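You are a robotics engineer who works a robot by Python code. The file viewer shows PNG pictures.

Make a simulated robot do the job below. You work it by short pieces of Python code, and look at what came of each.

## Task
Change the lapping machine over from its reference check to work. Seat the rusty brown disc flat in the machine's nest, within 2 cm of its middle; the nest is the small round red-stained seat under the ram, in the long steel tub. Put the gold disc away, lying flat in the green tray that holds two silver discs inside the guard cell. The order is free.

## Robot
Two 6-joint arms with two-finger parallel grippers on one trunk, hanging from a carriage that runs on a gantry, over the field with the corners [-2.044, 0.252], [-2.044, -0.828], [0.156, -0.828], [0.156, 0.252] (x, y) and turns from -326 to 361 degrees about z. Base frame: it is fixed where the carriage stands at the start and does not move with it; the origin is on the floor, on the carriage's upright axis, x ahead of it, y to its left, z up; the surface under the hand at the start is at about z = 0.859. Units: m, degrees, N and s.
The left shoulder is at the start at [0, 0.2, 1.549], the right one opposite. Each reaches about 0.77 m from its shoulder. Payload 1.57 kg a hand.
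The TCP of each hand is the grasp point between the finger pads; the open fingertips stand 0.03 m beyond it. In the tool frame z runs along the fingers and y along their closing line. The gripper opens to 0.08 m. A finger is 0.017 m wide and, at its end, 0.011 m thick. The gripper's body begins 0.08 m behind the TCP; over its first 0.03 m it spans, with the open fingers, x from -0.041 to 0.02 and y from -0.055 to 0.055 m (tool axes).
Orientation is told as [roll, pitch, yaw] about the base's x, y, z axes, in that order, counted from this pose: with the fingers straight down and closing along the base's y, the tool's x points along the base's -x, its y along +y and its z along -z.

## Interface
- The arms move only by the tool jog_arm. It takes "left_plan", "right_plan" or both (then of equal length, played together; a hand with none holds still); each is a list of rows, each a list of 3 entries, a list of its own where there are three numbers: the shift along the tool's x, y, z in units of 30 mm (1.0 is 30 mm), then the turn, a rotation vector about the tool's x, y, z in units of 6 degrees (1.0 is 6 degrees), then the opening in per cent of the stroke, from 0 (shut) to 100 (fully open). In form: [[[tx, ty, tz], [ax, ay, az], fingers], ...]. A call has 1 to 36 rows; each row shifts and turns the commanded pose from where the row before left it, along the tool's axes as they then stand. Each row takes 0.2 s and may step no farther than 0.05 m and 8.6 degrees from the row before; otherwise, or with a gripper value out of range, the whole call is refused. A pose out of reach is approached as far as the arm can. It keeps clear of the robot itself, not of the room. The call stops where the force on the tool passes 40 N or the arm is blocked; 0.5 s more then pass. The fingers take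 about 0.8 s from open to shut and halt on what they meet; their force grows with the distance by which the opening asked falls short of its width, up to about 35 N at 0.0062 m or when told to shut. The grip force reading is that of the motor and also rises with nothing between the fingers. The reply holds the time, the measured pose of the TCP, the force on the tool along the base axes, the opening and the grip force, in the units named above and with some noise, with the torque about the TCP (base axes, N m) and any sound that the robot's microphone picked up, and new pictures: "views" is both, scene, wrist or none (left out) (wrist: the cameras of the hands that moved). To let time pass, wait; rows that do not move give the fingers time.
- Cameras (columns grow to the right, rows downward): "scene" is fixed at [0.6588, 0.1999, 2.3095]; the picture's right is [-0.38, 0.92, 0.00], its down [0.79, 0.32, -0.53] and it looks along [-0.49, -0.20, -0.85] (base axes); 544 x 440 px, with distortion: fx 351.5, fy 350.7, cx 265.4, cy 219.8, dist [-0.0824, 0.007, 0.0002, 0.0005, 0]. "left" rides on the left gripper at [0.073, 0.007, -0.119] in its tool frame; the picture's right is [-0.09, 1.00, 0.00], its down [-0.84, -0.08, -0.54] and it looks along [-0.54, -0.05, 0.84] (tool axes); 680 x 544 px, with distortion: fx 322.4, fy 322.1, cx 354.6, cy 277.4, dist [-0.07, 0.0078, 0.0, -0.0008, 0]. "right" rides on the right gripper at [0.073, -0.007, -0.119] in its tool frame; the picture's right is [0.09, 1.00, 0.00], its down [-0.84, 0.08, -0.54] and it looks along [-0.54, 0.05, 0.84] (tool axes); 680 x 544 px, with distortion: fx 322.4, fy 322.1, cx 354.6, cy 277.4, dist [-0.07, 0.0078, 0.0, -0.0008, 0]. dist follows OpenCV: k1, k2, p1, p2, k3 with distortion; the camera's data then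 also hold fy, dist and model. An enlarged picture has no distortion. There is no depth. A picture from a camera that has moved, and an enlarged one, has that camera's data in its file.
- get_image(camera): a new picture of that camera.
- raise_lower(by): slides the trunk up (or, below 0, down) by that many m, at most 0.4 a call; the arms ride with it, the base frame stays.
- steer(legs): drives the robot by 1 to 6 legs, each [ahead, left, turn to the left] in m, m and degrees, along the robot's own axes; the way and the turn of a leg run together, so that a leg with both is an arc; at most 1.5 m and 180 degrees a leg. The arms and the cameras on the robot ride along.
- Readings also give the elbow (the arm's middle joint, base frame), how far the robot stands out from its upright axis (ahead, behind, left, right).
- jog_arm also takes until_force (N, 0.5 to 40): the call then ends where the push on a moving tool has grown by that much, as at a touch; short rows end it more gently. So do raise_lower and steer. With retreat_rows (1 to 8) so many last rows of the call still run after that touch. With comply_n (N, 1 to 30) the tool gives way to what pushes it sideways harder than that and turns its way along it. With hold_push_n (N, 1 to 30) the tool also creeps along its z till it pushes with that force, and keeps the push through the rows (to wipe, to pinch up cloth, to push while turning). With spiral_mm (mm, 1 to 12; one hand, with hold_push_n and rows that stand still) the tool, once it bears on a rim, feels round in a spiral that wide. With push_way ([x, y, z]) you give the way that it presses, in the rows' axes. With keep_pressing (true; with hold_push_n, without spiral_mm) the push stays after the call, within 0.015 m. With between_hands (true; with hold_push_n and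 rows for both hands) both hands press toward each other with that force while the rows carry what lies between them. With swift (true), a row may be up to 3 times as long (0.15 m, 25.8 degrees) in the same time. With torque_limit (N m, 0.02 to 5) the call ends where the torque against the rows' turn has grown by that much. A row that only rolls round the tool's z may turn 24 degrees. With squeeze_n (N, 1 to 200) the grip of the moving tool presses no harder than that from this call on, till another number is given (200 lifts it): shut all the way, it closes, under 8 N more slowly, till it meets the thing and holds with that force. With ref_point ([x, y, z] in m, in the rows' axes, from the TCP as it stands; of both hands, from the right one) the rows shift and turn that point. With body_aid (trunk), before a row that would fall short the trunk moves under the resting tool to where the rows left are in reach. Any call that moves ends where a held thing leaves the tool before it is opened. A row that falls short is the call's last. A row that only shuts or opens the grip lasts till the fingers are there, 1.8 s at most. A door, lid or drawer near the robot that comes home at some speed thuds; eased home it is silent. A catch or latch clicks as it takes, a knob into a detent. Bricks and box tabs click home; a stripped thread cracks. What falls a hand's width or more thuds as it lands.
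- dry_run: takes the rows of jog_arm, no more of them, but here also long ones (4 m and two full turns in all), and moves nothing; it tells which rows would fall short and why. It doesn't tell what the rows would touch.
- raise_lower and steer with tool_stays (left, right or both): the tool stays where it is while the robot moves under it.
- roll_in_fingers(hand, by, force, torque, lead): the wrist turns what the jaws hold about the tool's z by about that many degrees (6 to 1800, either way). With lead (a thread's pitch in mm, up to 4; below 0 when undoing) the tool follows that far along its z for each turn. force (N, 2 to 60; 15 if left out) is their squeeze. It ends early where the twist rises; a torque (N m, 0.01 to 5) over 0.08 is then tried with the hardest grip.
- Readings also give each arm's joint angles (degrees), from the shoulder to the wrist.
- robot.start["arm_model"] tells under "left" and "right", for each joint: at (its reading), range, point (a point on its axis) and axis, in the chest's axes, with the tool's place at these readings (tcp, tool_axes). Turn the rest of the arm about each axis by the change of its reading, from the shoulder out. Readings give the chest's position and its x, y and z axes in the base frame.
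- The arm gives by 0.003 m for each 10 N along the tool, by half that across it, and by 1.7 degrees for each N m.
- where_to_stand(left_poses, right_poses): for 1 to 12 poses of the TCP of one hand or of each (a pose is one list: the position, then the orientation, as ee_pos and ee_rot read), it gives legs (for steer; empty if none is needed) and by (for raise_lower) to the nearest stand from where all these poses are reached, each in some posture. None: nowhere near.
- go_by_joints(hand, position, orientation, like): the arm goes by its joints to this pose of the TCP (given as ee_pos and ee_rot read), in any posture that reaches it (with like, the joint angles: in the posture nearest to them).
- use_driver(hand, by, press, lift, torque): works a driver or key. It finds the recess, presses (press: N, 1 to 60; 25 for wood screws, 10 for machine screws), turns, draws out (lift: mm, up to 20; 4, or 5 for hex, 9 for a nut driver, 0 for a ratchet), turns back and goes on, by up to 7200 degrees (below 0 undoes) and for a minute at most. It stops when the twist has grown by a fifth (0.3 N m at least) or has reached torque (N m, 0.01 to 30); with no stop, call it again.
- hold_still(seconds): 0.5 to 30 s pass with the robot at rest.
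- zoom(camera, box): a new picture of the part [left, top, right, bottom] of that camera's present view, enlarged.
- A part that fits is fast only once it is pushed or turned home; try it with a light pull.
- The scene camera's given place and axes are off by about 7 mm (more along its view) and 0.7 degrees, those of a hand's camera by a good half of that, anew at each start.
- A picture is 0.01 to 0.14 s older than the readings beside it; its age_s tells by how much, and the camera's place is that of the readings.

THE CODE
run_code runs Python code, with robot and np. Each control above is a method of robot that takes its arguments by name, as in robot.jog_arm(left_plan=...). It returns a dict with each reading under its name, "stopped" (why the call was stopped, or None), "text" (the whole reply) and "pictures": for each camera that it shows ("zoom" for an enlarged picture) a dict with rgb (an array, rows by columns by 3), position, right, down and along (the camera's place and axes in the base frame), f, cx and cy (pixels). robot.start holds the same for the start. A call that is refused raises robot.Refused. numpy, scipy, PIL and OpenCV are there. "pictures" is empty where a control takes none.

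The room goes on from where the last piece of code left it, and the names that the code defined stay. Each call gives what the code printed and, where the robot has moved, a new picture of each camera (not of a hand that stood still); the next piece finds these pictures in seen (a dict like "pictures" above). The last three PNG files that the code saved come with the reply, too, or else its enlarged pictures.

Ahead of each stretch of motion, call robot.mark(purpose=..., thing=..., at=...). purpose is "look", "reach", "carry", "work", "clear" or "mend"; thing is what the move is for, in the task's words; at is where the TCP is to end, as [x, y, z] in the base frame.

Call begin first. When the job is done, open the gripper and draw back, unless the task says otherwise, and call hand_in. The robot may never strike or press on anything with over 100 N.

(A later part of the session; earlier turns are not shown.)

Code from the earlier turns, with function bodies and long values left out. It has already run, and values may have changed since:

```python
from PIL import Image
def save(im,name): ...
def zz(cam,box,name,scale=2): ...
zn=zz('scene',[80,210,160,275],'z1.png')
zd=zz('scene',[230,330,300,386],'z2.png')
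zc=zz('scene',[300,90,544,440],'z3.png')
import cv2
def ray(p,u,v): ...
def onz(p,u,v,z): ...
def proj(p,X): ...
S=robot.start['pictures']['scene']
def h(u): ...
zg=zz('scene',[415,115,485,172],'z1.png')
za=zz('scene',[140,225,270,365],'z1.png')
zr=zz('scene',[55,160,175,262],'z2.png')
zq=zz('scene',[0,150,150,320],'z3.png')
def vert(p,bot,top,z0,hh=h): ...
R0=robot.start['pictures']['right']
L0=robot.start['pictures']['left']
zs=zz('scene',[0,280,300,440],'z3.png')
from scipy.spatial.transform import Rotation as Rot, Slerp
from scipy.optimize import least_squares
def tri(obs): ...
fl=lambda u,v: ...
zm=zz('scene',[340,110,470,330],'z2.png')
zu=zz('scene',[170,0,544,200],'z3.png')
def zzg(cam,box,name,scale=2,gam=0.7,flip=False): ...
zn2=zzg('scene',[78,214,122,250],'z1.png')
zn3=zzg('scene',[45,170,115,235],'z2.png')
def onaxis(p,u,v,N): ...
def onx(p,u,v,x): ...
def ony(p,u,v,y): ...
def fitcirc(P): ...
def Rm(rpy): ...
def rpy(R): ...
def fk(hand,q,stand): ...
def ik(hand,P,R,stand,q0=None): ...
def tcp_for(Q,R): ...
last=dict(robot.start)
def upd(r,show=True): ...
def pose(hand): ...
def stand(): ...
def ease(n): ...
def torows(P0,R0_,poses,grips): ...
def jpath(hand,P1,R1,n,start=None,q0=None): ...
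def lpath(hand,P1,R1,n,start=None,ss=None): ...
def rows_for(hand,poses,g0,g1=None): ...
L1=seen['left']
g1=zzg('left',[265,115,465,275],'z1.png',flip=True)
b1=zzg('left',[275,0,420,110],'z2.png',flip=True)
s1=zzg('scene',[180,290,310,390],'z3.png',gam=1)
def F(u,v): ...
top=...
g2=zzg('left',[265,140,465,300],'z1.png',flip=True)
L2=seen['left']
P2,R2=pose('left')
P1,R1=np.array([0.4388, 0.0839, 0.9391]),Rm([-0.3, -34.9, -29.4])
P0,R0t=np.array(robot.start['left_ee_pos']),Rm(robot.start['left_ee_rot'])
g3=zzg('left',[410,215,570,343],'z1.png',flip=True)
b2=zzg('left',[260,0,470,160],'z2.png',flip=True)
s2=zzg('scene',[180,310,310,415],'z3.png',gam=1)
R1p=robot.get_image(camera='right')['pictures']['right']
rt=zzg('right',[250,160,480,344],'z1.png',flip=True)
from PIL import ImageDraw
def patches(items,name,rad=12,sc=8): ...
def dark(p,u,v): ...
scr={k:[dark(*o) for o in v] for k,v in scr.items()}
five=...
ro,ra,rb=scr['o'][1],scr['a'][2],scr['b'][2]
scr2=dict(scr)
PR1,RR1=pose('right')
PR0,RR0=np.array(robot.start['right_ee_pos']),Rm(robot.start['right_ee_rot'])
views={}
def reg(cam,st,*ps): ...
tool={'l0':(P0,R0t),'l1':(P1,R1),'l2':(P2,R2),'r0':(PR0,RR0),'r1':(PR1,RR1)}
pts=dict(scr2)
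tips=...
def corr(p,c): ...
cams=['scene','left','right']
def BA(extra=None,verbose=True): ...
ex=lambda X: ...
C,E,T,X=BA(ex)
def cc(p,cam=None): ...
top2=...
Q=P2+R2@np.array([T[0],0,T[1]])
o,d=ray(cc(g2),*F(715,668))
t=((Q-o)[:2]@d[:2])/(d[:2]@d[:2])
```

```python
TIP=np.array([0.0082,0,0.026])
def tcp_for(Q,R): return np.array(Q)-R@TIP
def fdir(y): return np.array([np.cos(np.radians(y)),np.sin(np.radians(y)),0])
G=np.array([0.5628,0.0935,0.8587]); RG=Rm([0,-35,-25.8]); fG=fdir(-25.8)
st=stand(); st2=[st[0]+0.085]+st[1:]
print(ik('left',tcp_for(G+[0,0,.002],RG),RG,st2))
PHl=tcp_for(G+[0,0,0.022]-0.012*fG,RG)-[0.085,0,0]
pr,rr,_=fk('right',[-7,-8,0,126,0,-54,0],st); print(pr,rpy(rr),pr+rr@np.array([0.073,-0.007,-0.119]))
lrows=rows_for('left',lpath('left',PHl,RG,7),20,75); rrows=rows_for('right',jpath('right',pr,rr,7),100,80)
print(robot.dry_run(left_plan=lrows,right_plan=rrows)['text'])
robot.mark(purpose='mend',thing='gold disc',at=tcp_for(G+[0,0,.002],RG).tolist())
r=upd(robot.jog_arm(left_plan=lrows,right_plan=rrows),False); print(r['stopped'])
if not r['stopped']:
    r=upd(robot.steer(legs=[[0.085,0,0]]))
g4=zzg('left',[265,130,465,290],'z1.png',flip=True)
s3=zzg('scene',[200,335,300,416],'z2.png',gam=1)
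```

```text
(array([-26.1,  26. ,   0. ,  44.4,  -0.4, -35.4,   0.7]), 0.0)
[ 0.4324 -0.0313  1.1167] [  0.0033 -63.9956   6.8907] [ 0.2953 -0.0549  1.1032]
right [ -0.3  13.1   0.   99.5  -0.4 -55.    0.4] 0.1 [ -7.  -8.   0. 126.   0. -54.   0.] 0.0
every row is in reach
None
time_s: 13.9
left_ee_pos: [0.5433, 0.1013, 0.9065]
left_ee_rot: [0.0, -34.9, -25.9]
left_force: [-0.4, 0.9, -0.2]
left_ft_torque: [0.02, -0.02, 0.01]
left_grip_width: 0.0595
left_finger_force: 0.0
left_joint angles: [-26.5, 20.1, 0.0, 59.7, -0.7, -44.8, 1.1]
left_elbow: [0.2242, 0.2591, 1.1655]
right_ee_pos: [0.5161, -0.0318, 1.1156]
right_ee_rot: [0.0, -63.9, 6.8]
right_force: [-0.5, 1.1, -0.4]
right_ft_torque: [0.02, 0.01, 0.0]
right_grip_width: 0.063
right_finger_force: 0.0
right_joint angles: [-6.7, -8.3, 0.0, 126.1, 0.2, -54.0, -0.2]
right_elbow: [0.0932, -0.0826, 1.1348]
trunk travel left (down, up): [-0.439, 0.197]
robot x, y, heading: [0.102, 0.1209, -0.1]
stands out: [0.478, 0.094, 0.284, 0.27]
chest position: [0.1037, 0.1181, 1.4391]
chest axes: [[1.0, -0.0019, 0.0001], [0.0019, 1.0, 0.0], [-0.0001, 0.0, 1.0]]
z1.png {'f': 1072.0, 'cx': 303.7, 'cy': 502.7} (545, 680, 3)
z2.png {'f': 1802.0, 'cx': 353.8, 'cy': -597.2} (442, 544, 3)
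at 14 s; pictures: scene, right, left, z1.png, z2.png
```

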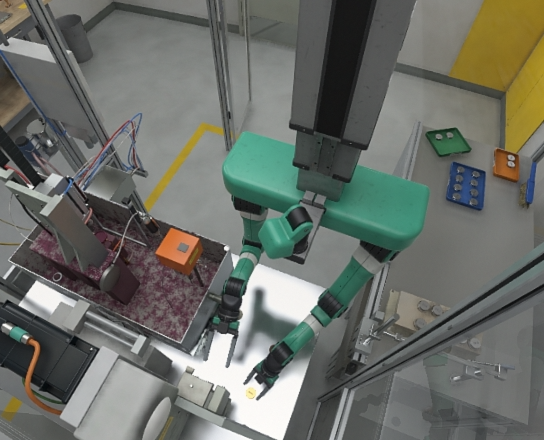

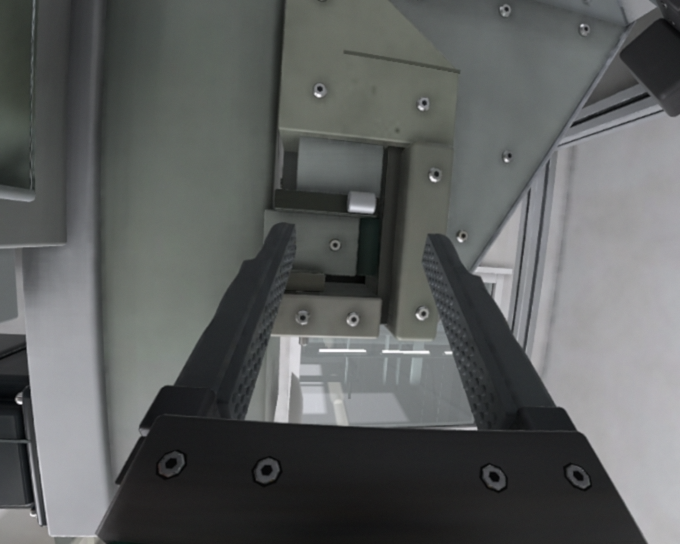

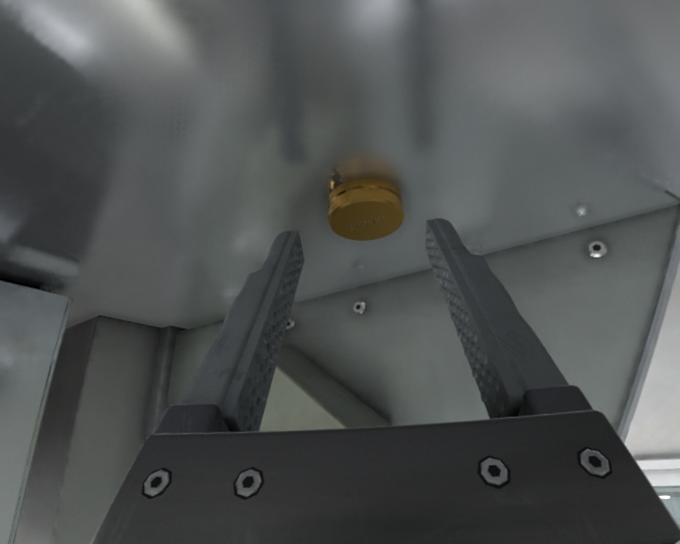

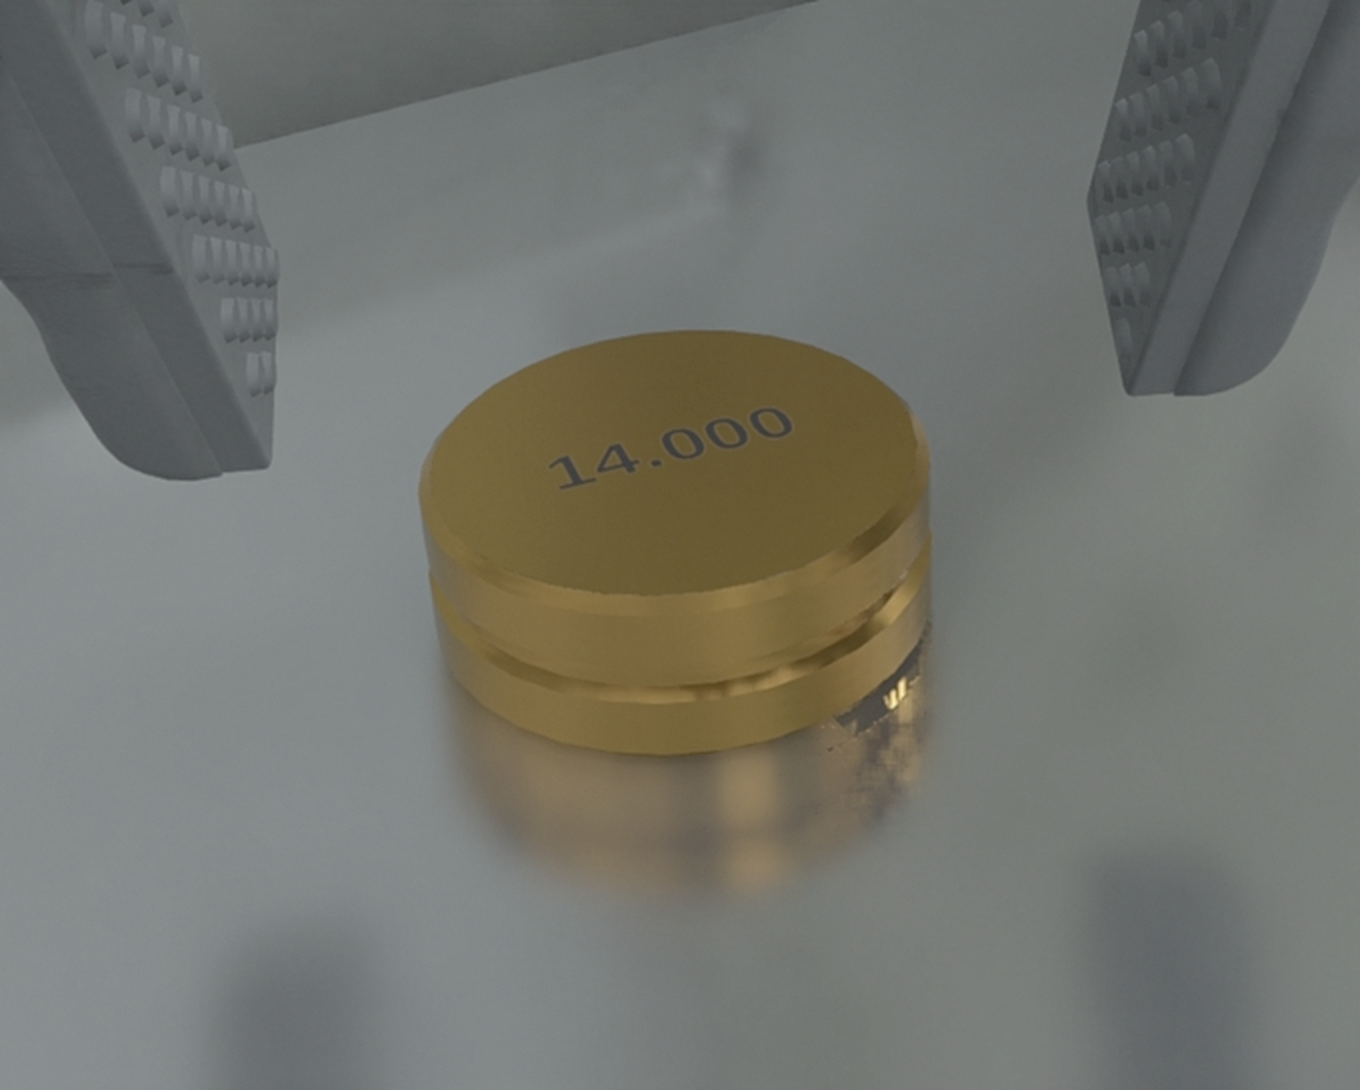

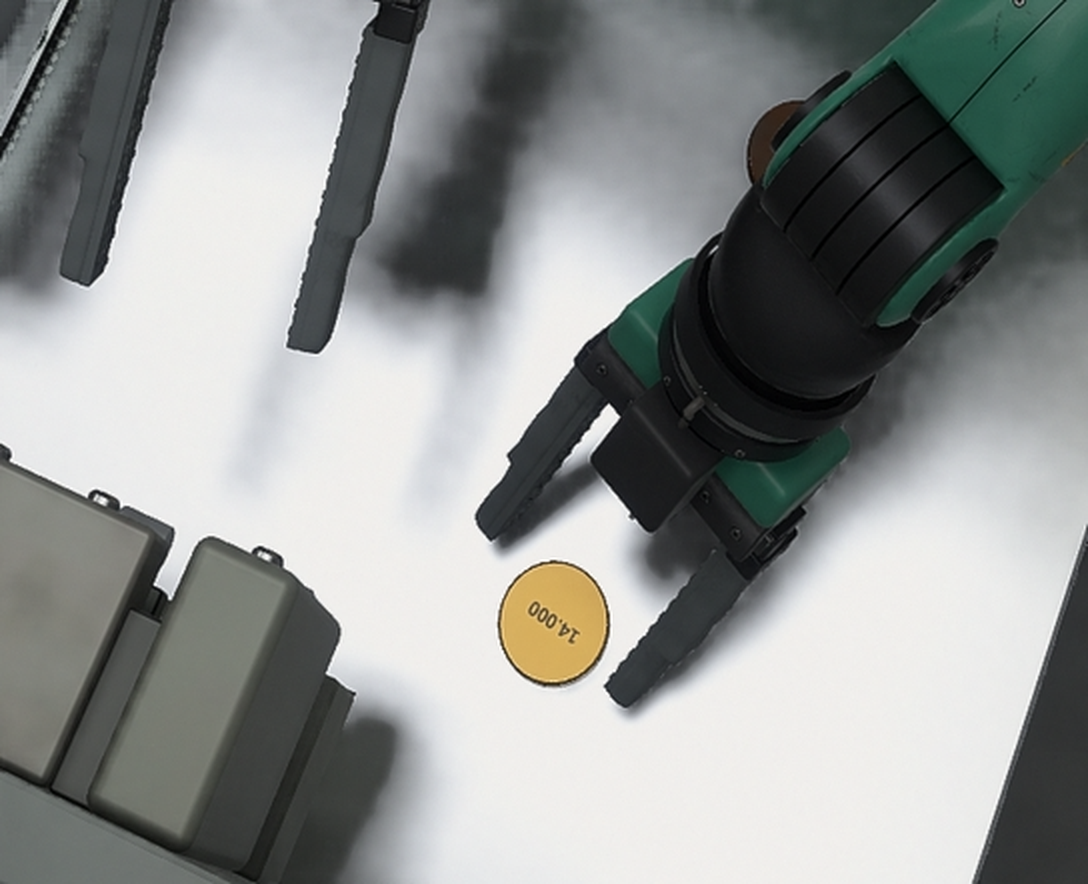

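```python
top3=[(431,480),(455,417),(520,368),(610,338),(700,330),(800,343),(880,382),(917,440),(895,500),(830,556),(740,588),(650,594),(550,580),(470,542)]
for z in (0.870,0.8722,0.874): print(z,fitcirc([onz(cc(g4,'left'),*F(u,v),z) for u,v in top3]))
c,_,_=fitcirc([onz(cc(g4,'left'),*F(u,v),0.8722) for u,v in top3])
G=np.r_[(c+G[:2])/2,0.8587]
PG=tcp_for(G+[0,0,0.0015]+0.001*fG,RG)
robot.mark(purpose='mend',thing='gold disc',at=PG.tolist())
r=upd(robot.jog_arm(left_plan=rows_for('left',lpath('left',PG,RG,6),75),until_force=5),False)
P,R=pose('left');print(r['stopped'],P+R@TIP,G,last['left_force'])
g5=zzg('left',[265,140,465,300],'z1.png',flip=True)
s4=zzg('scene',[220,360,290,416],'z2.png',gam=1)
```

```text
0.87 (array([0.5652, 0.0937]), np.float64(0.01892247357225464), np.float64(0.00019492119608729728))
0.8722 (array([0.562 , 0.0953]), np.float64(0.018455077507977872), np.float64(0.00019010652957185384))
0.874 (array([0.5594, 0.0965]), np.float64(0.018072662546275542), np.float64(0.0001861672569683123))
None [0.5644 0.0933 0.8599] [0.5624 0.0944 0.8587] [0.4, -0.1, 0.6]
z1.png {'f': 1074.0, 'cx': 303.6, 'cy': 468.5} (545, 680, 3)
z2.png {'f': 2593.0, 'cx': 351.5, 'cy': -1050.5} (442, 544, 3)
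at 16 s; pictures: scene, left, z1.png, z2.png
```

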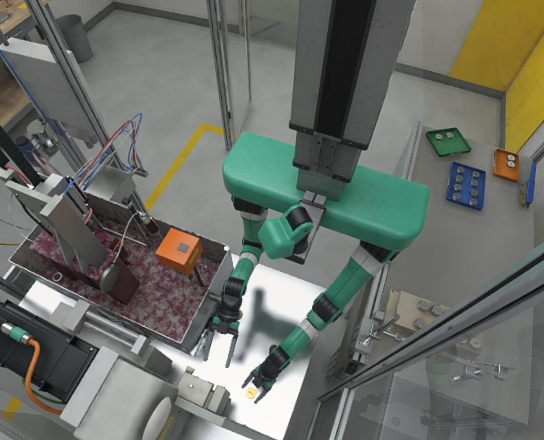

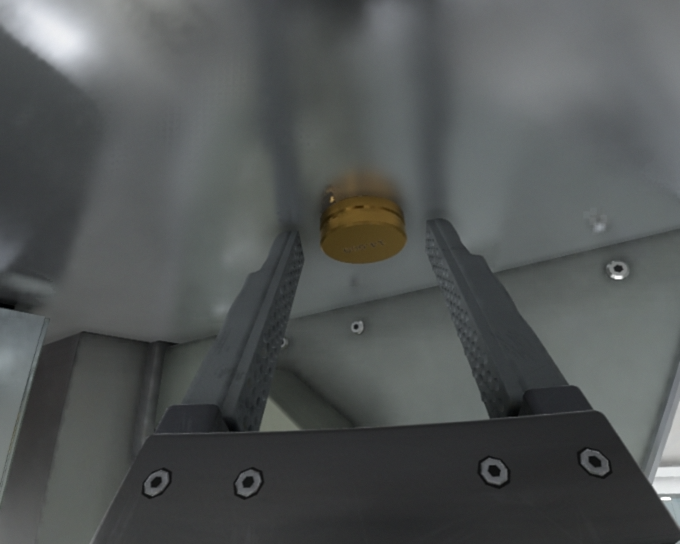

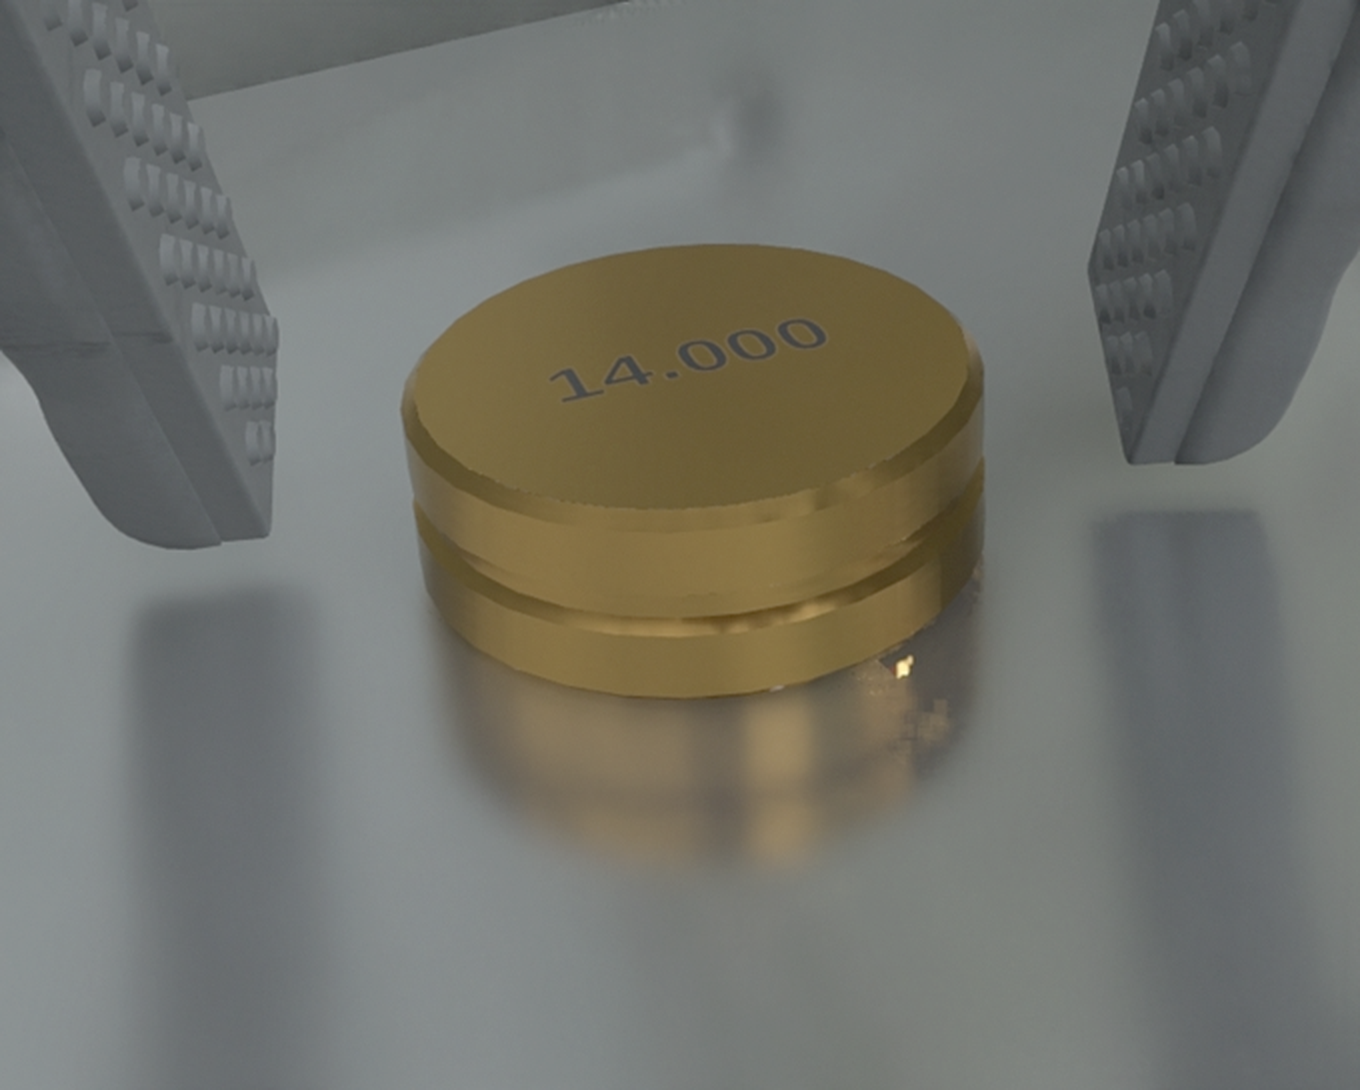

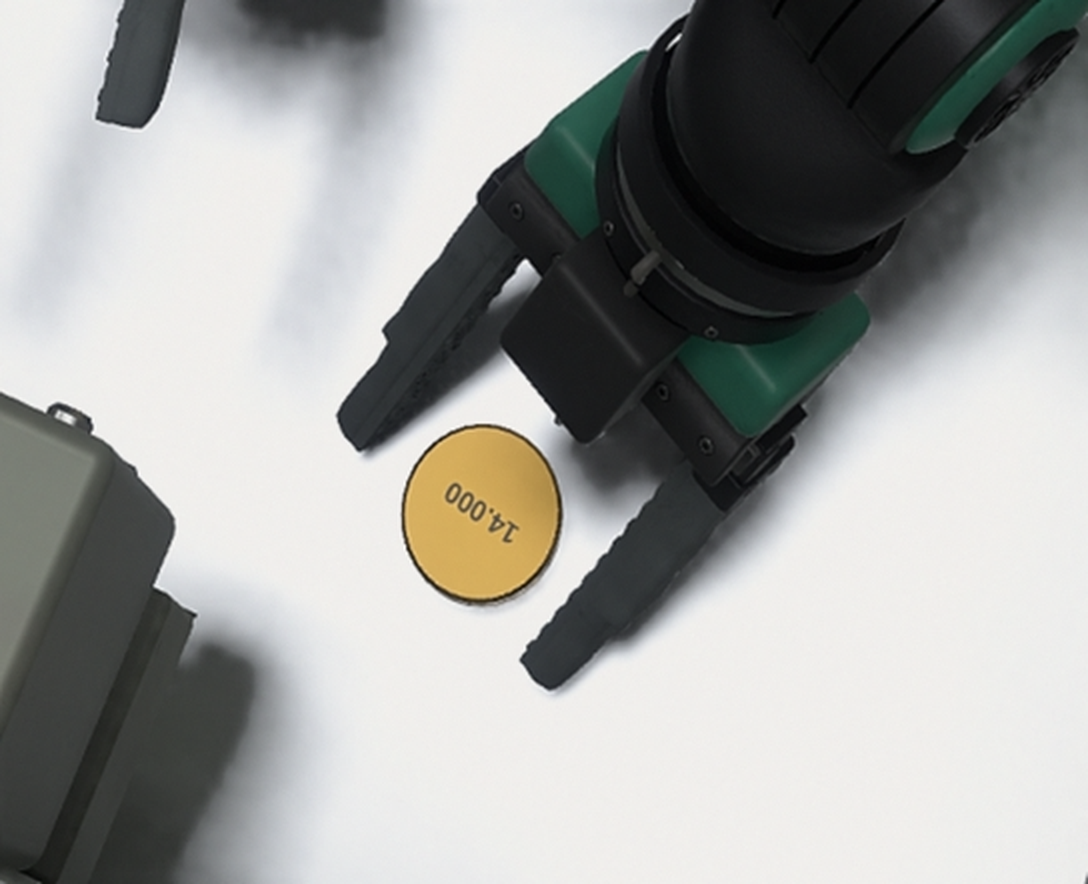

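```python
Z=[[0,0,0],[0,0,0]]
r=upd(robot.jog_arm(left_plan=[Z+[58],Z+[48],Z+[36],Z+[36]],squeeze_n=20),False)
print(r['stopped'],last['left_grip_width'],last['left_finger_force'],last['left_force'],pose('left')[0])
g6=zzg('left',[265,140,465,300],'z1.png',flip=True)
s5=zzg('scene',[220,360,290,416],'z2.png',gam=1)
```

```text
None 0.0394 20.4 [-0.6, 0.7, 0.1] [0.5572 0.0967 0.8859]
z1.png {'f': 1074.0, 'cx': 303.6, 'cy': 468.5} (545, 680, 3)
z2.png {'f': 2593.0, 'cx': 351.5, 'cy': -1050.5} (442, 544, 3)
at 17 s; pictures: scene, left, z1.png, z2.png
```

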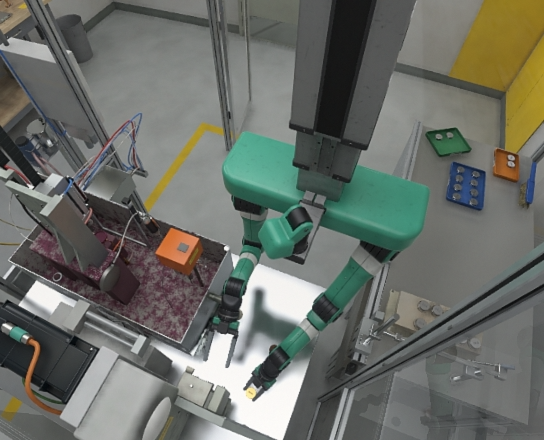

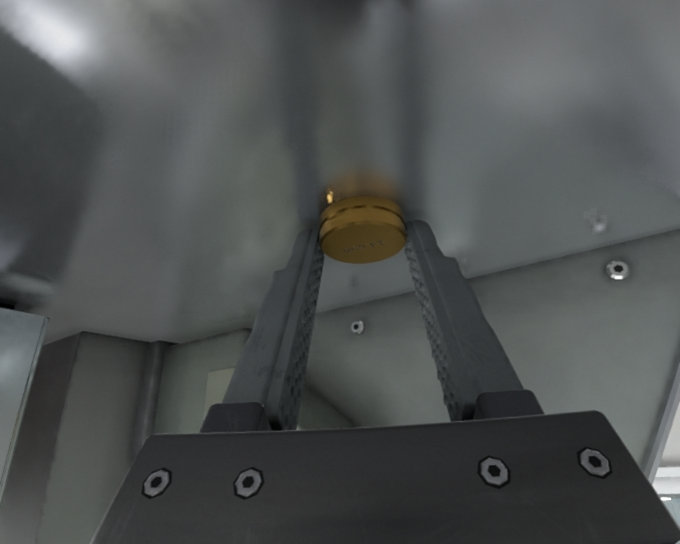

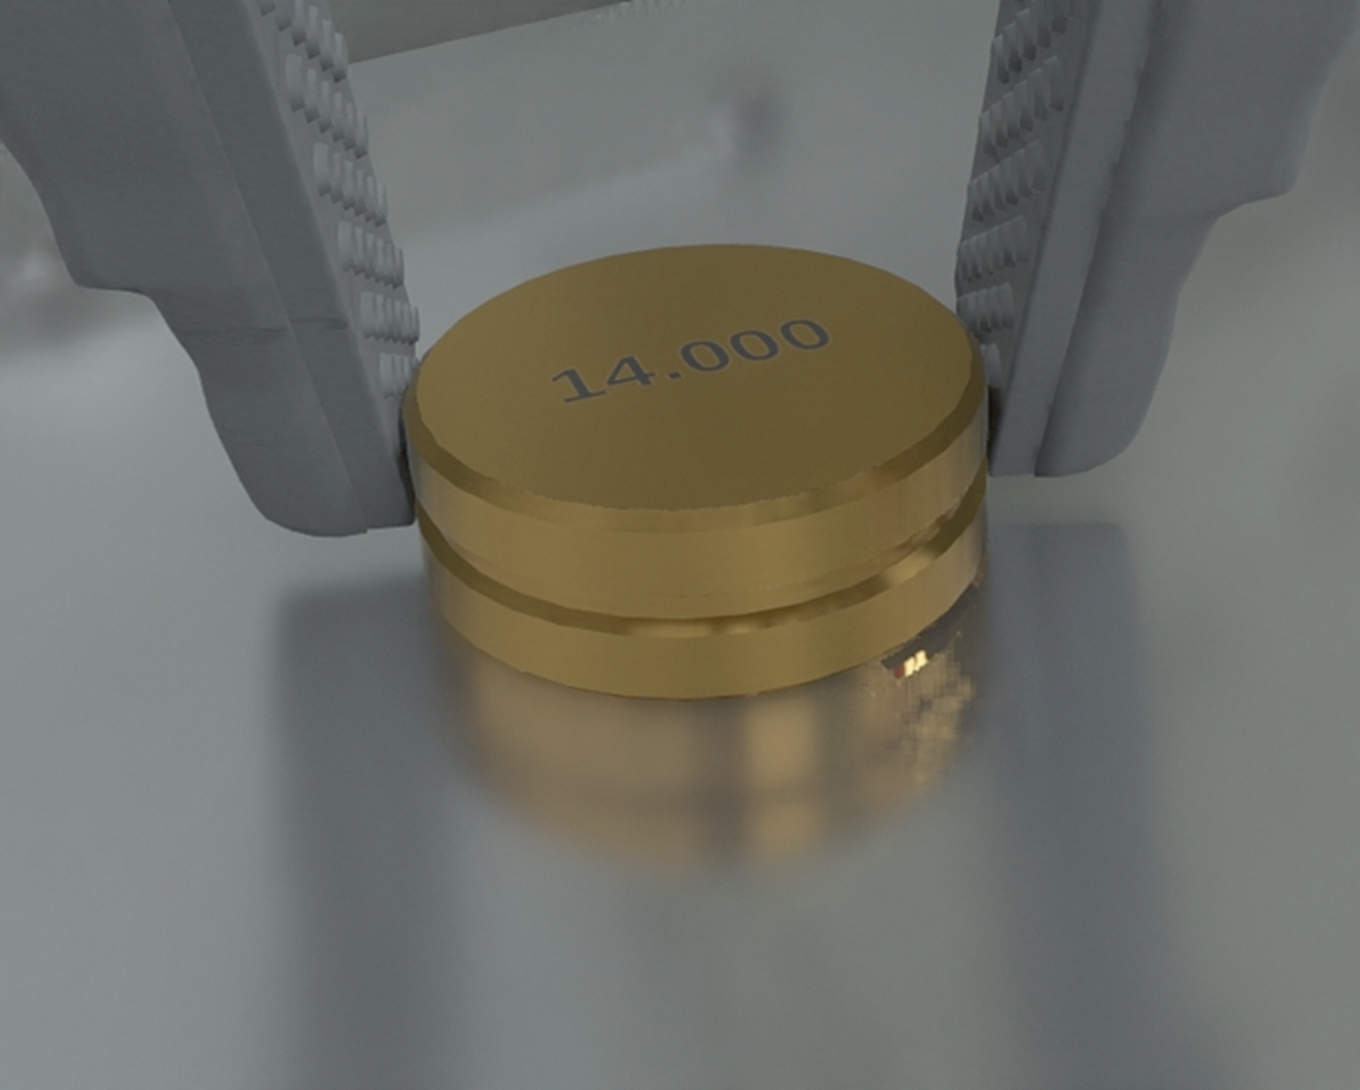

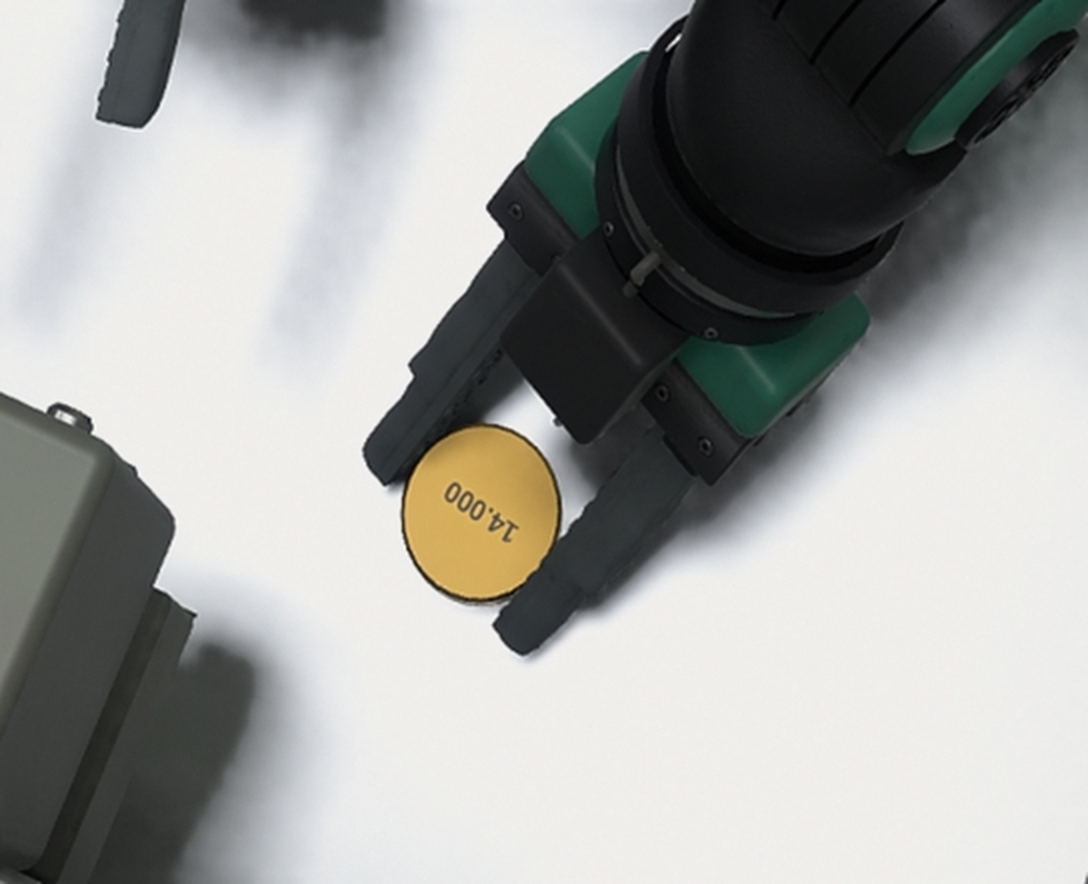

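```python
PgL,RgL=pose('left'); gold_in_tool=RgL.T@(G-PgL)   # disc bottom centre in the tool frame
st=stand()
pl,rl,_=fk('left',[-6,6,0,100,0,-54,0],st); print(pl,rpy(rl))
B=np.array([0.3848,0.1157,0.8587]); yB=35.1; RB=Rm([0,-37,yB]); fB=fdir(yB)
PHr=tcp_for(B+[0,0,0.028]-0.012*fB,RB)
lp=jpath('left',pl,rl,11); lp+=[lp[-1]]*7
rp=jpath('right',PHr,RB,12)
rp=[(p+np.array([0,0.02,0.0])*np.sin(np.pi*s),R) for (p,R),s in zip(rp,ease(12))]
rp=[pose('right')]*6+rp
for (a,Ra),(b,Rb) in list(zip(lp,rp))[::2]: print(a,b,b+Rb@np.array([0.073,-0.007,-0.119]))
lrows=rows_for('left',lp,36); rrows=rows_for('right',rp,80,75)
print(robot.dry_run(left_plan=lrows,right_plan=rrows)['text'])
```

```text
[0.5791 0.2669 1.0356] [ -0.0049 -52.003   -6.1037]
left [-26.   26.9   0.   42.6  -0.3 -34.6   0.5] 0.0 [ -6.   6.   0. 100.   0. -54.  -0.] 0.0
right [ -7.   -8.2   0.  125.9  -0.1 -53.9   0.1] 0.0 [-35.1 -15.    0.  102.    0.1 -50.   -0.1] 0.0
[0.5597 0.1    0.8885] [ 0.5164 -0.0318  1.1156] [ 0.3792 -0.0552  1.1024]
[0.5743 0.1242 0.9076] [ 0.5164 -0.0318  1.1156] [ 0.3792 -0.0552  1.1024]
[0.5887 0.1659 0.9419] [ 0.5164 -0.0318  1.1156] [ 0.3792 -0.0552  1.1024]
[0.5917 0.2134 0.9838] [ 0.5151 -0.0267  1.1114] [ 0.378  -0.0514  1.0995]
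[0.5845 0.2516 1.0201] [0.5039 0.0077 1.0823] [ 0.3684 -0.0264  1.0793]
[0.5791 0.2669 1.0356] [0.4785 0.0549 1.0358] [0.3479 0.0065 1.0473]
[0.5791 0.2669 1.0356] [0.4403 0.0899 0.985 ] [0.3186 0.0269 1.0125]
[0.5791 0.2669 1.0356] [0.3994 0.1031 0.9417] [0.2883 0.029  0.9832]
[0.5791 0.2669 1.0356] [0.3716 0.1038 0.916 ] [0.2682 0.0241 0.9659]
every row is in reach
at 17 s; pictures: scene
```

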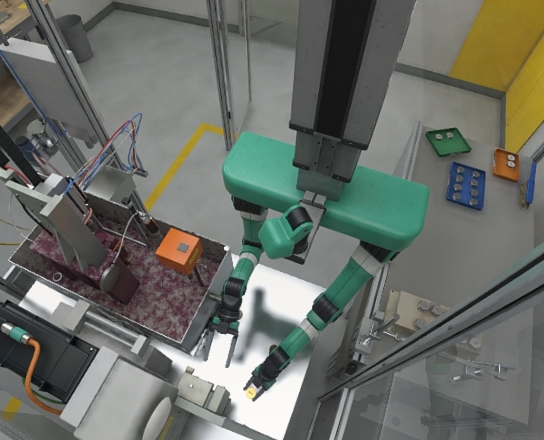

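```python
bump=[0.005,0.011,0.014,0.014,0.012,0.009,0.006,0.003,0.001,0,0]+[0]*7
lp2=[(p+[0,0,b],R) for (p,R),b in zip(lp,bump)]
lrows=rows_for('left',lp2,36)
d=robot.dry_run(left_plan=lrows,right_plan=rrows)['text'];print(d)
assert 'every row' in d
robot.mark(purpose='reach',thing='rusty brown disc',at=tcp_for(B+[0,0,.002],RB).tolist())
r=upd(robot.jog_arm(left_plan=lrows,right_plan=rrows))
b3=zzg('right',[265,130,465,290],'z1.png',flip=True)
s6=zzg('scene',[235,315,315,380],'z2.png',gam=1)
```

```text
every row is in reach
time_s: 21.4
left_ee_pos: [0.5781, 0.2688, 1.036]
left_ee_rot: [0.0, -52.2, -6.1]
left_force: [-0.1, 0.0, -1.6]
left_ft_torque: [0.01, 0.04, 0.02]
left_grip_width: 0.039
left_finger_force: 20.0
left_joint angles: [-5.9, 5.5, 0.0, 100.6, 0.2, -53.9, -0.2]
left_elbow: [0.168, 0.3105, 1.1415]
right_ee_pos: [0.3668, 0.1023, 0.9114]
right_ee_rot: [0.2, -37.2, 34.7]
right_force: [0.4, -0.3, -1.2]
right_ft_torque: [-0.02, -0.01, -0.01]
right_grip_width: 0.06
right_finger_force: 0.0
right_joint angles: [-34.7, -15.4, 0.0, 102.1, 0.5, -49.5, -0.4]
right_elbow: [0.0676, -0.108, 1.1398]
left joints allow a turn about the tool's z of: [170.0, -170.0]
right joints allow a turn about the tool's z of: [170.0, -170.0]
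trunk travel left (down, up): [-0.439, 0.197]
robot x, y, heading: [0.1023, 0.1209, -0.1]
stands out: [0.504, 0.102, 0.269, 0.288]
chest position: [0.104, 0.1181, 1.4391]
chest axes: [[1.0, -0.0019, -0.0001], [0.0019, 1.0, 0.0], [0.0001, 0.0, 1.0]]
z1.png {'f': 1072.0, 'cx': 303.7, 'cy': 502.7} (545, 680, 3)
z2.png {'f': 2295.2, 'cx': 208.2, 'cy': -626.8} (442, 544, 3)
at 21 s; pictures: scene, right, left, z1.png, z2.png
```

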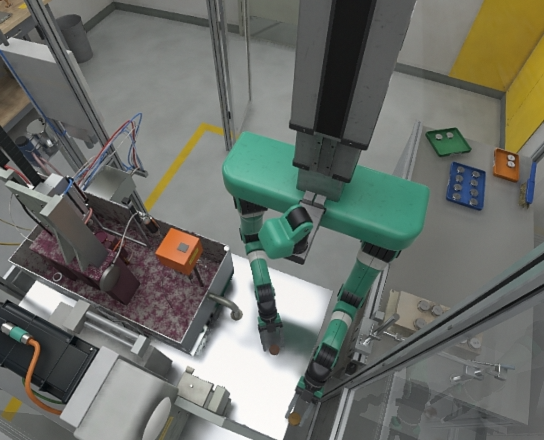

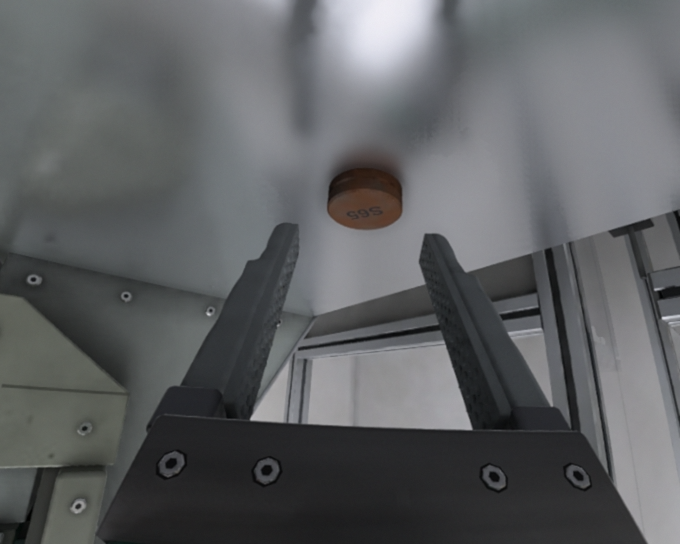

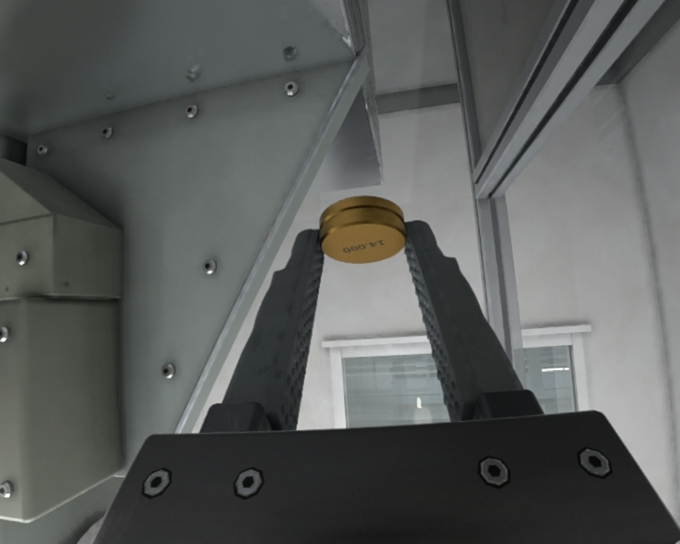

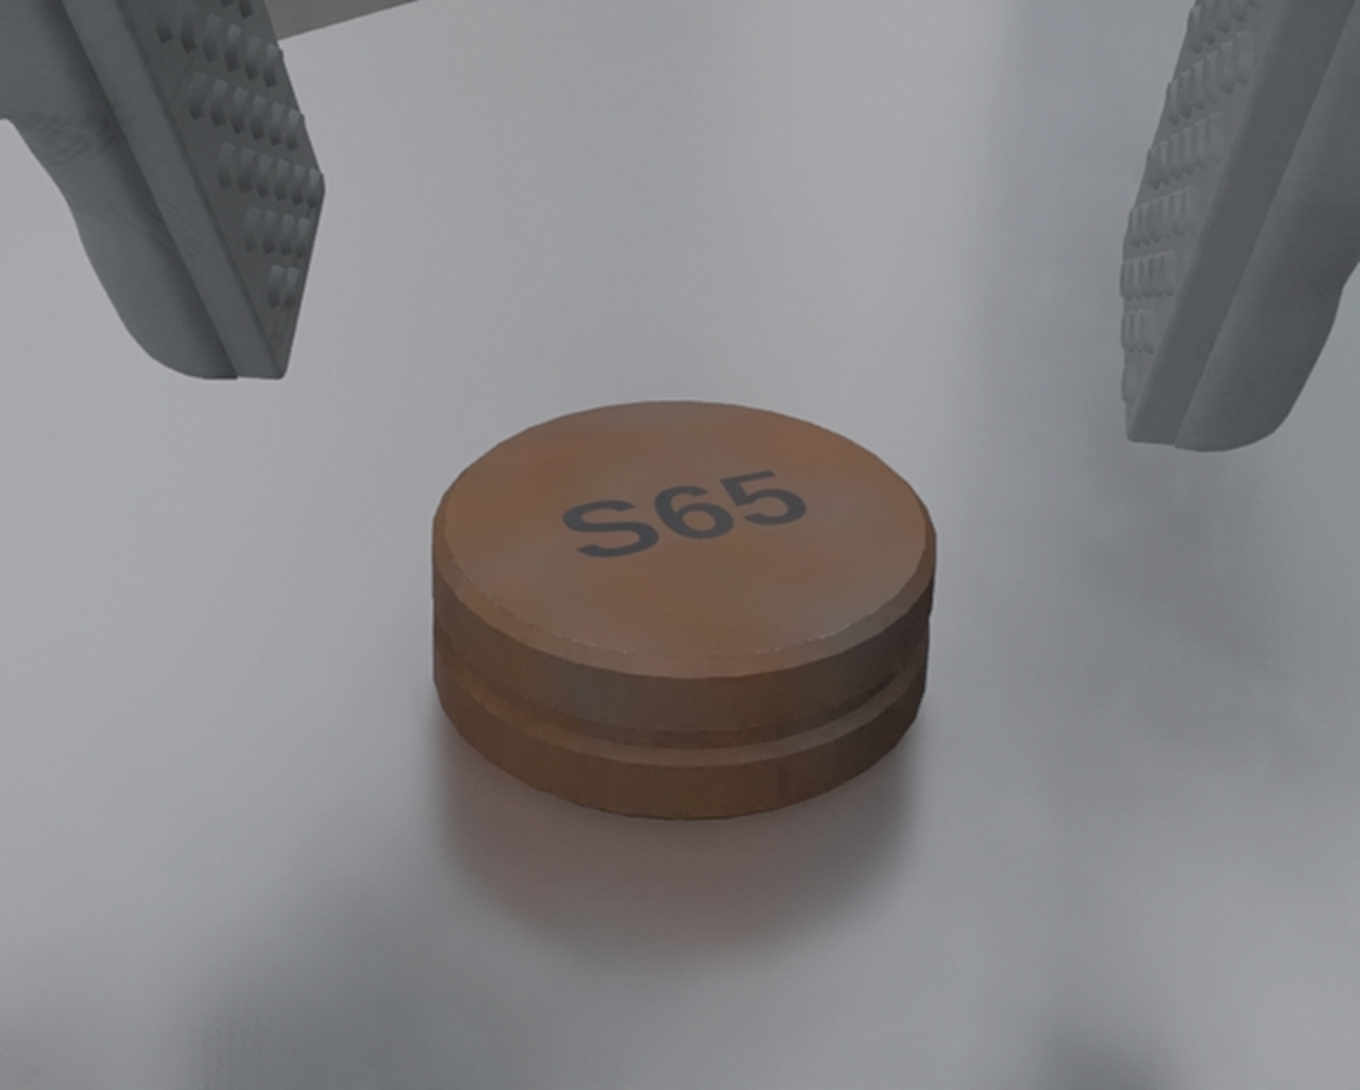

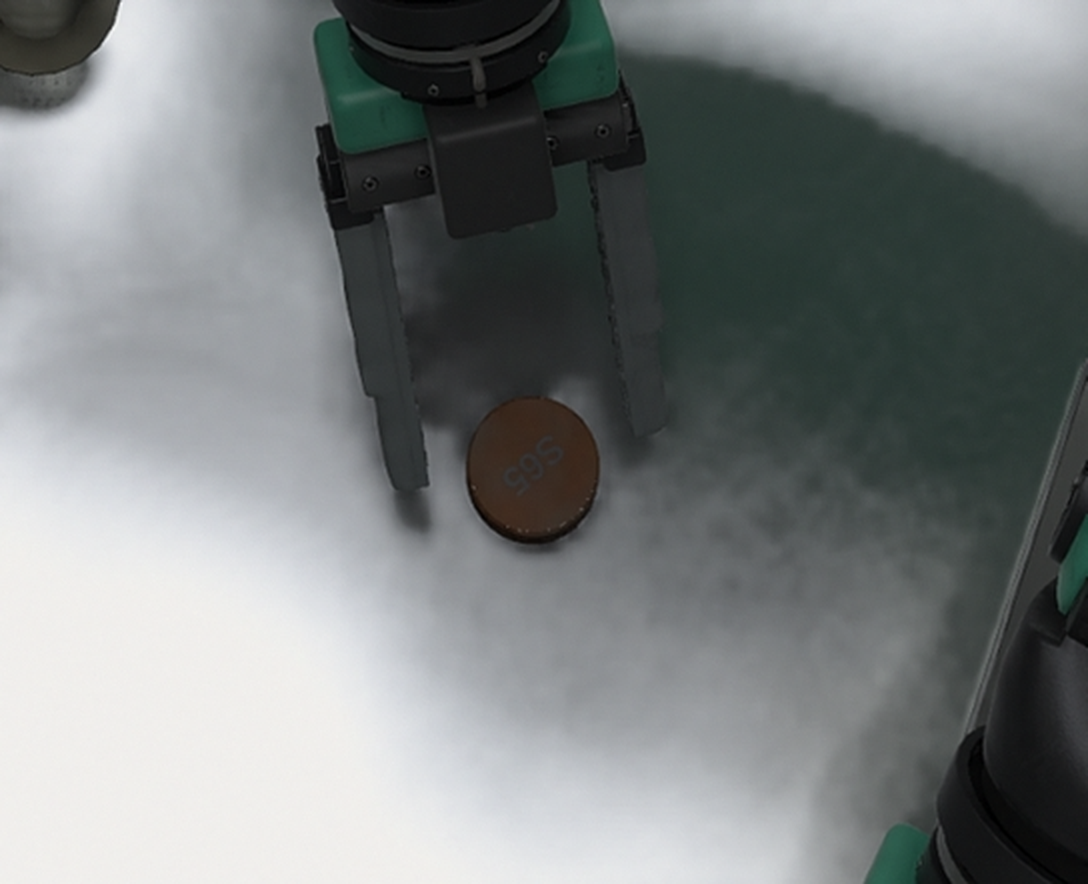

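```python
top4=[(444,525),(462,473),(530,427),(600,406),(680,401),(770,412),(860,450),(915,500),(925,545),(905,590),(840,633),(740,655),(640,655),(540,632),(470,582)]
for z in (0.870,0.8722,0.874): print(z,fitcirc([onz(cc(b3,'right'),*F(u,v),z) for u,v in top4]))
Bs=onz(cc(s6,'scene'),h(533),h(465),0.8722); print(Bs,tri([(cc(s6,'scene'),h(533),h(465)),(cc(b3,'right'),*F(686,515))]))
P,R=pose('right'); U=P+R@np.array([-0.0081,0,0.0265]); print('tip upper',U,onz(cc(s6,'scene'),h((429+636)/2),h((486+436)/2),U[2]))
c,_,_=fitcirc([onz(cc(b3,'right'),*F(u,v),0.8722) for u,v in top4])
B=np.r_[(c+Bs[:2]+B[:2])/3,0.8587]; print(B)
assert np.linalg.norm(c-Bs[:2])<0.004
PB=tcp_for(B+[0,0,0.002]+0.001*fB,RB)
robot.mark(purpose='reach',thing='rusty brown disc',at=PB.tolist())
r=upd(robot.jog_arm(right_plan=rows_for('right',lpath('right',PB,RB,6),75),until_force=5),False)
P,R=pose('right');print(r['stopped'],P+R@TIP,B,last['right_force'],last['right_ee_rot'])
b4=zzg('right',[265,140,465,300],'z1.png',flip=True)
s7=zzg('scene',[235,315,315,380],'z2.png',gam=0.7)
```

```text
0.87 (array([0.3873, 0.12  ]), np.float64(0.019236314564118166), np.float64(0.00016674784256071845))
0.8722 (array([0.3845, 0.1177]), np.float64(0.01877231842611695), np.float64(0.00016272574390405252))
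0.874 (array([0.3822, 0.1159]), np.float64(0.018392685222306214), np.float64(0.000159434935912229))
[0.3828 0.1164 0.8722] (array([0.3831, 0.1165, 0.8735]), [0.0, 0.0])
tip upper [0.3852 0.1152 0.8952] [0.3862 0.1171 0.8952]
[0.384  0.1166 0.8587]
None [0.3851 0.1184 0.8624] [0.384  0.1166 0.8587] [-0.5, 0.4, -1.0] [-0.3, -37.0, 35.5]
z1.png {'f': 1074.0, 'cx': 303.6, 'cy': 468.5} (545, 680, 3)
z2.png {'f': 2295.2, 'cx': 208.2, 'cy': -626.8} (442, 544, 3)
at 23 s; pictures: scene, right, z1.png, z2.png
```

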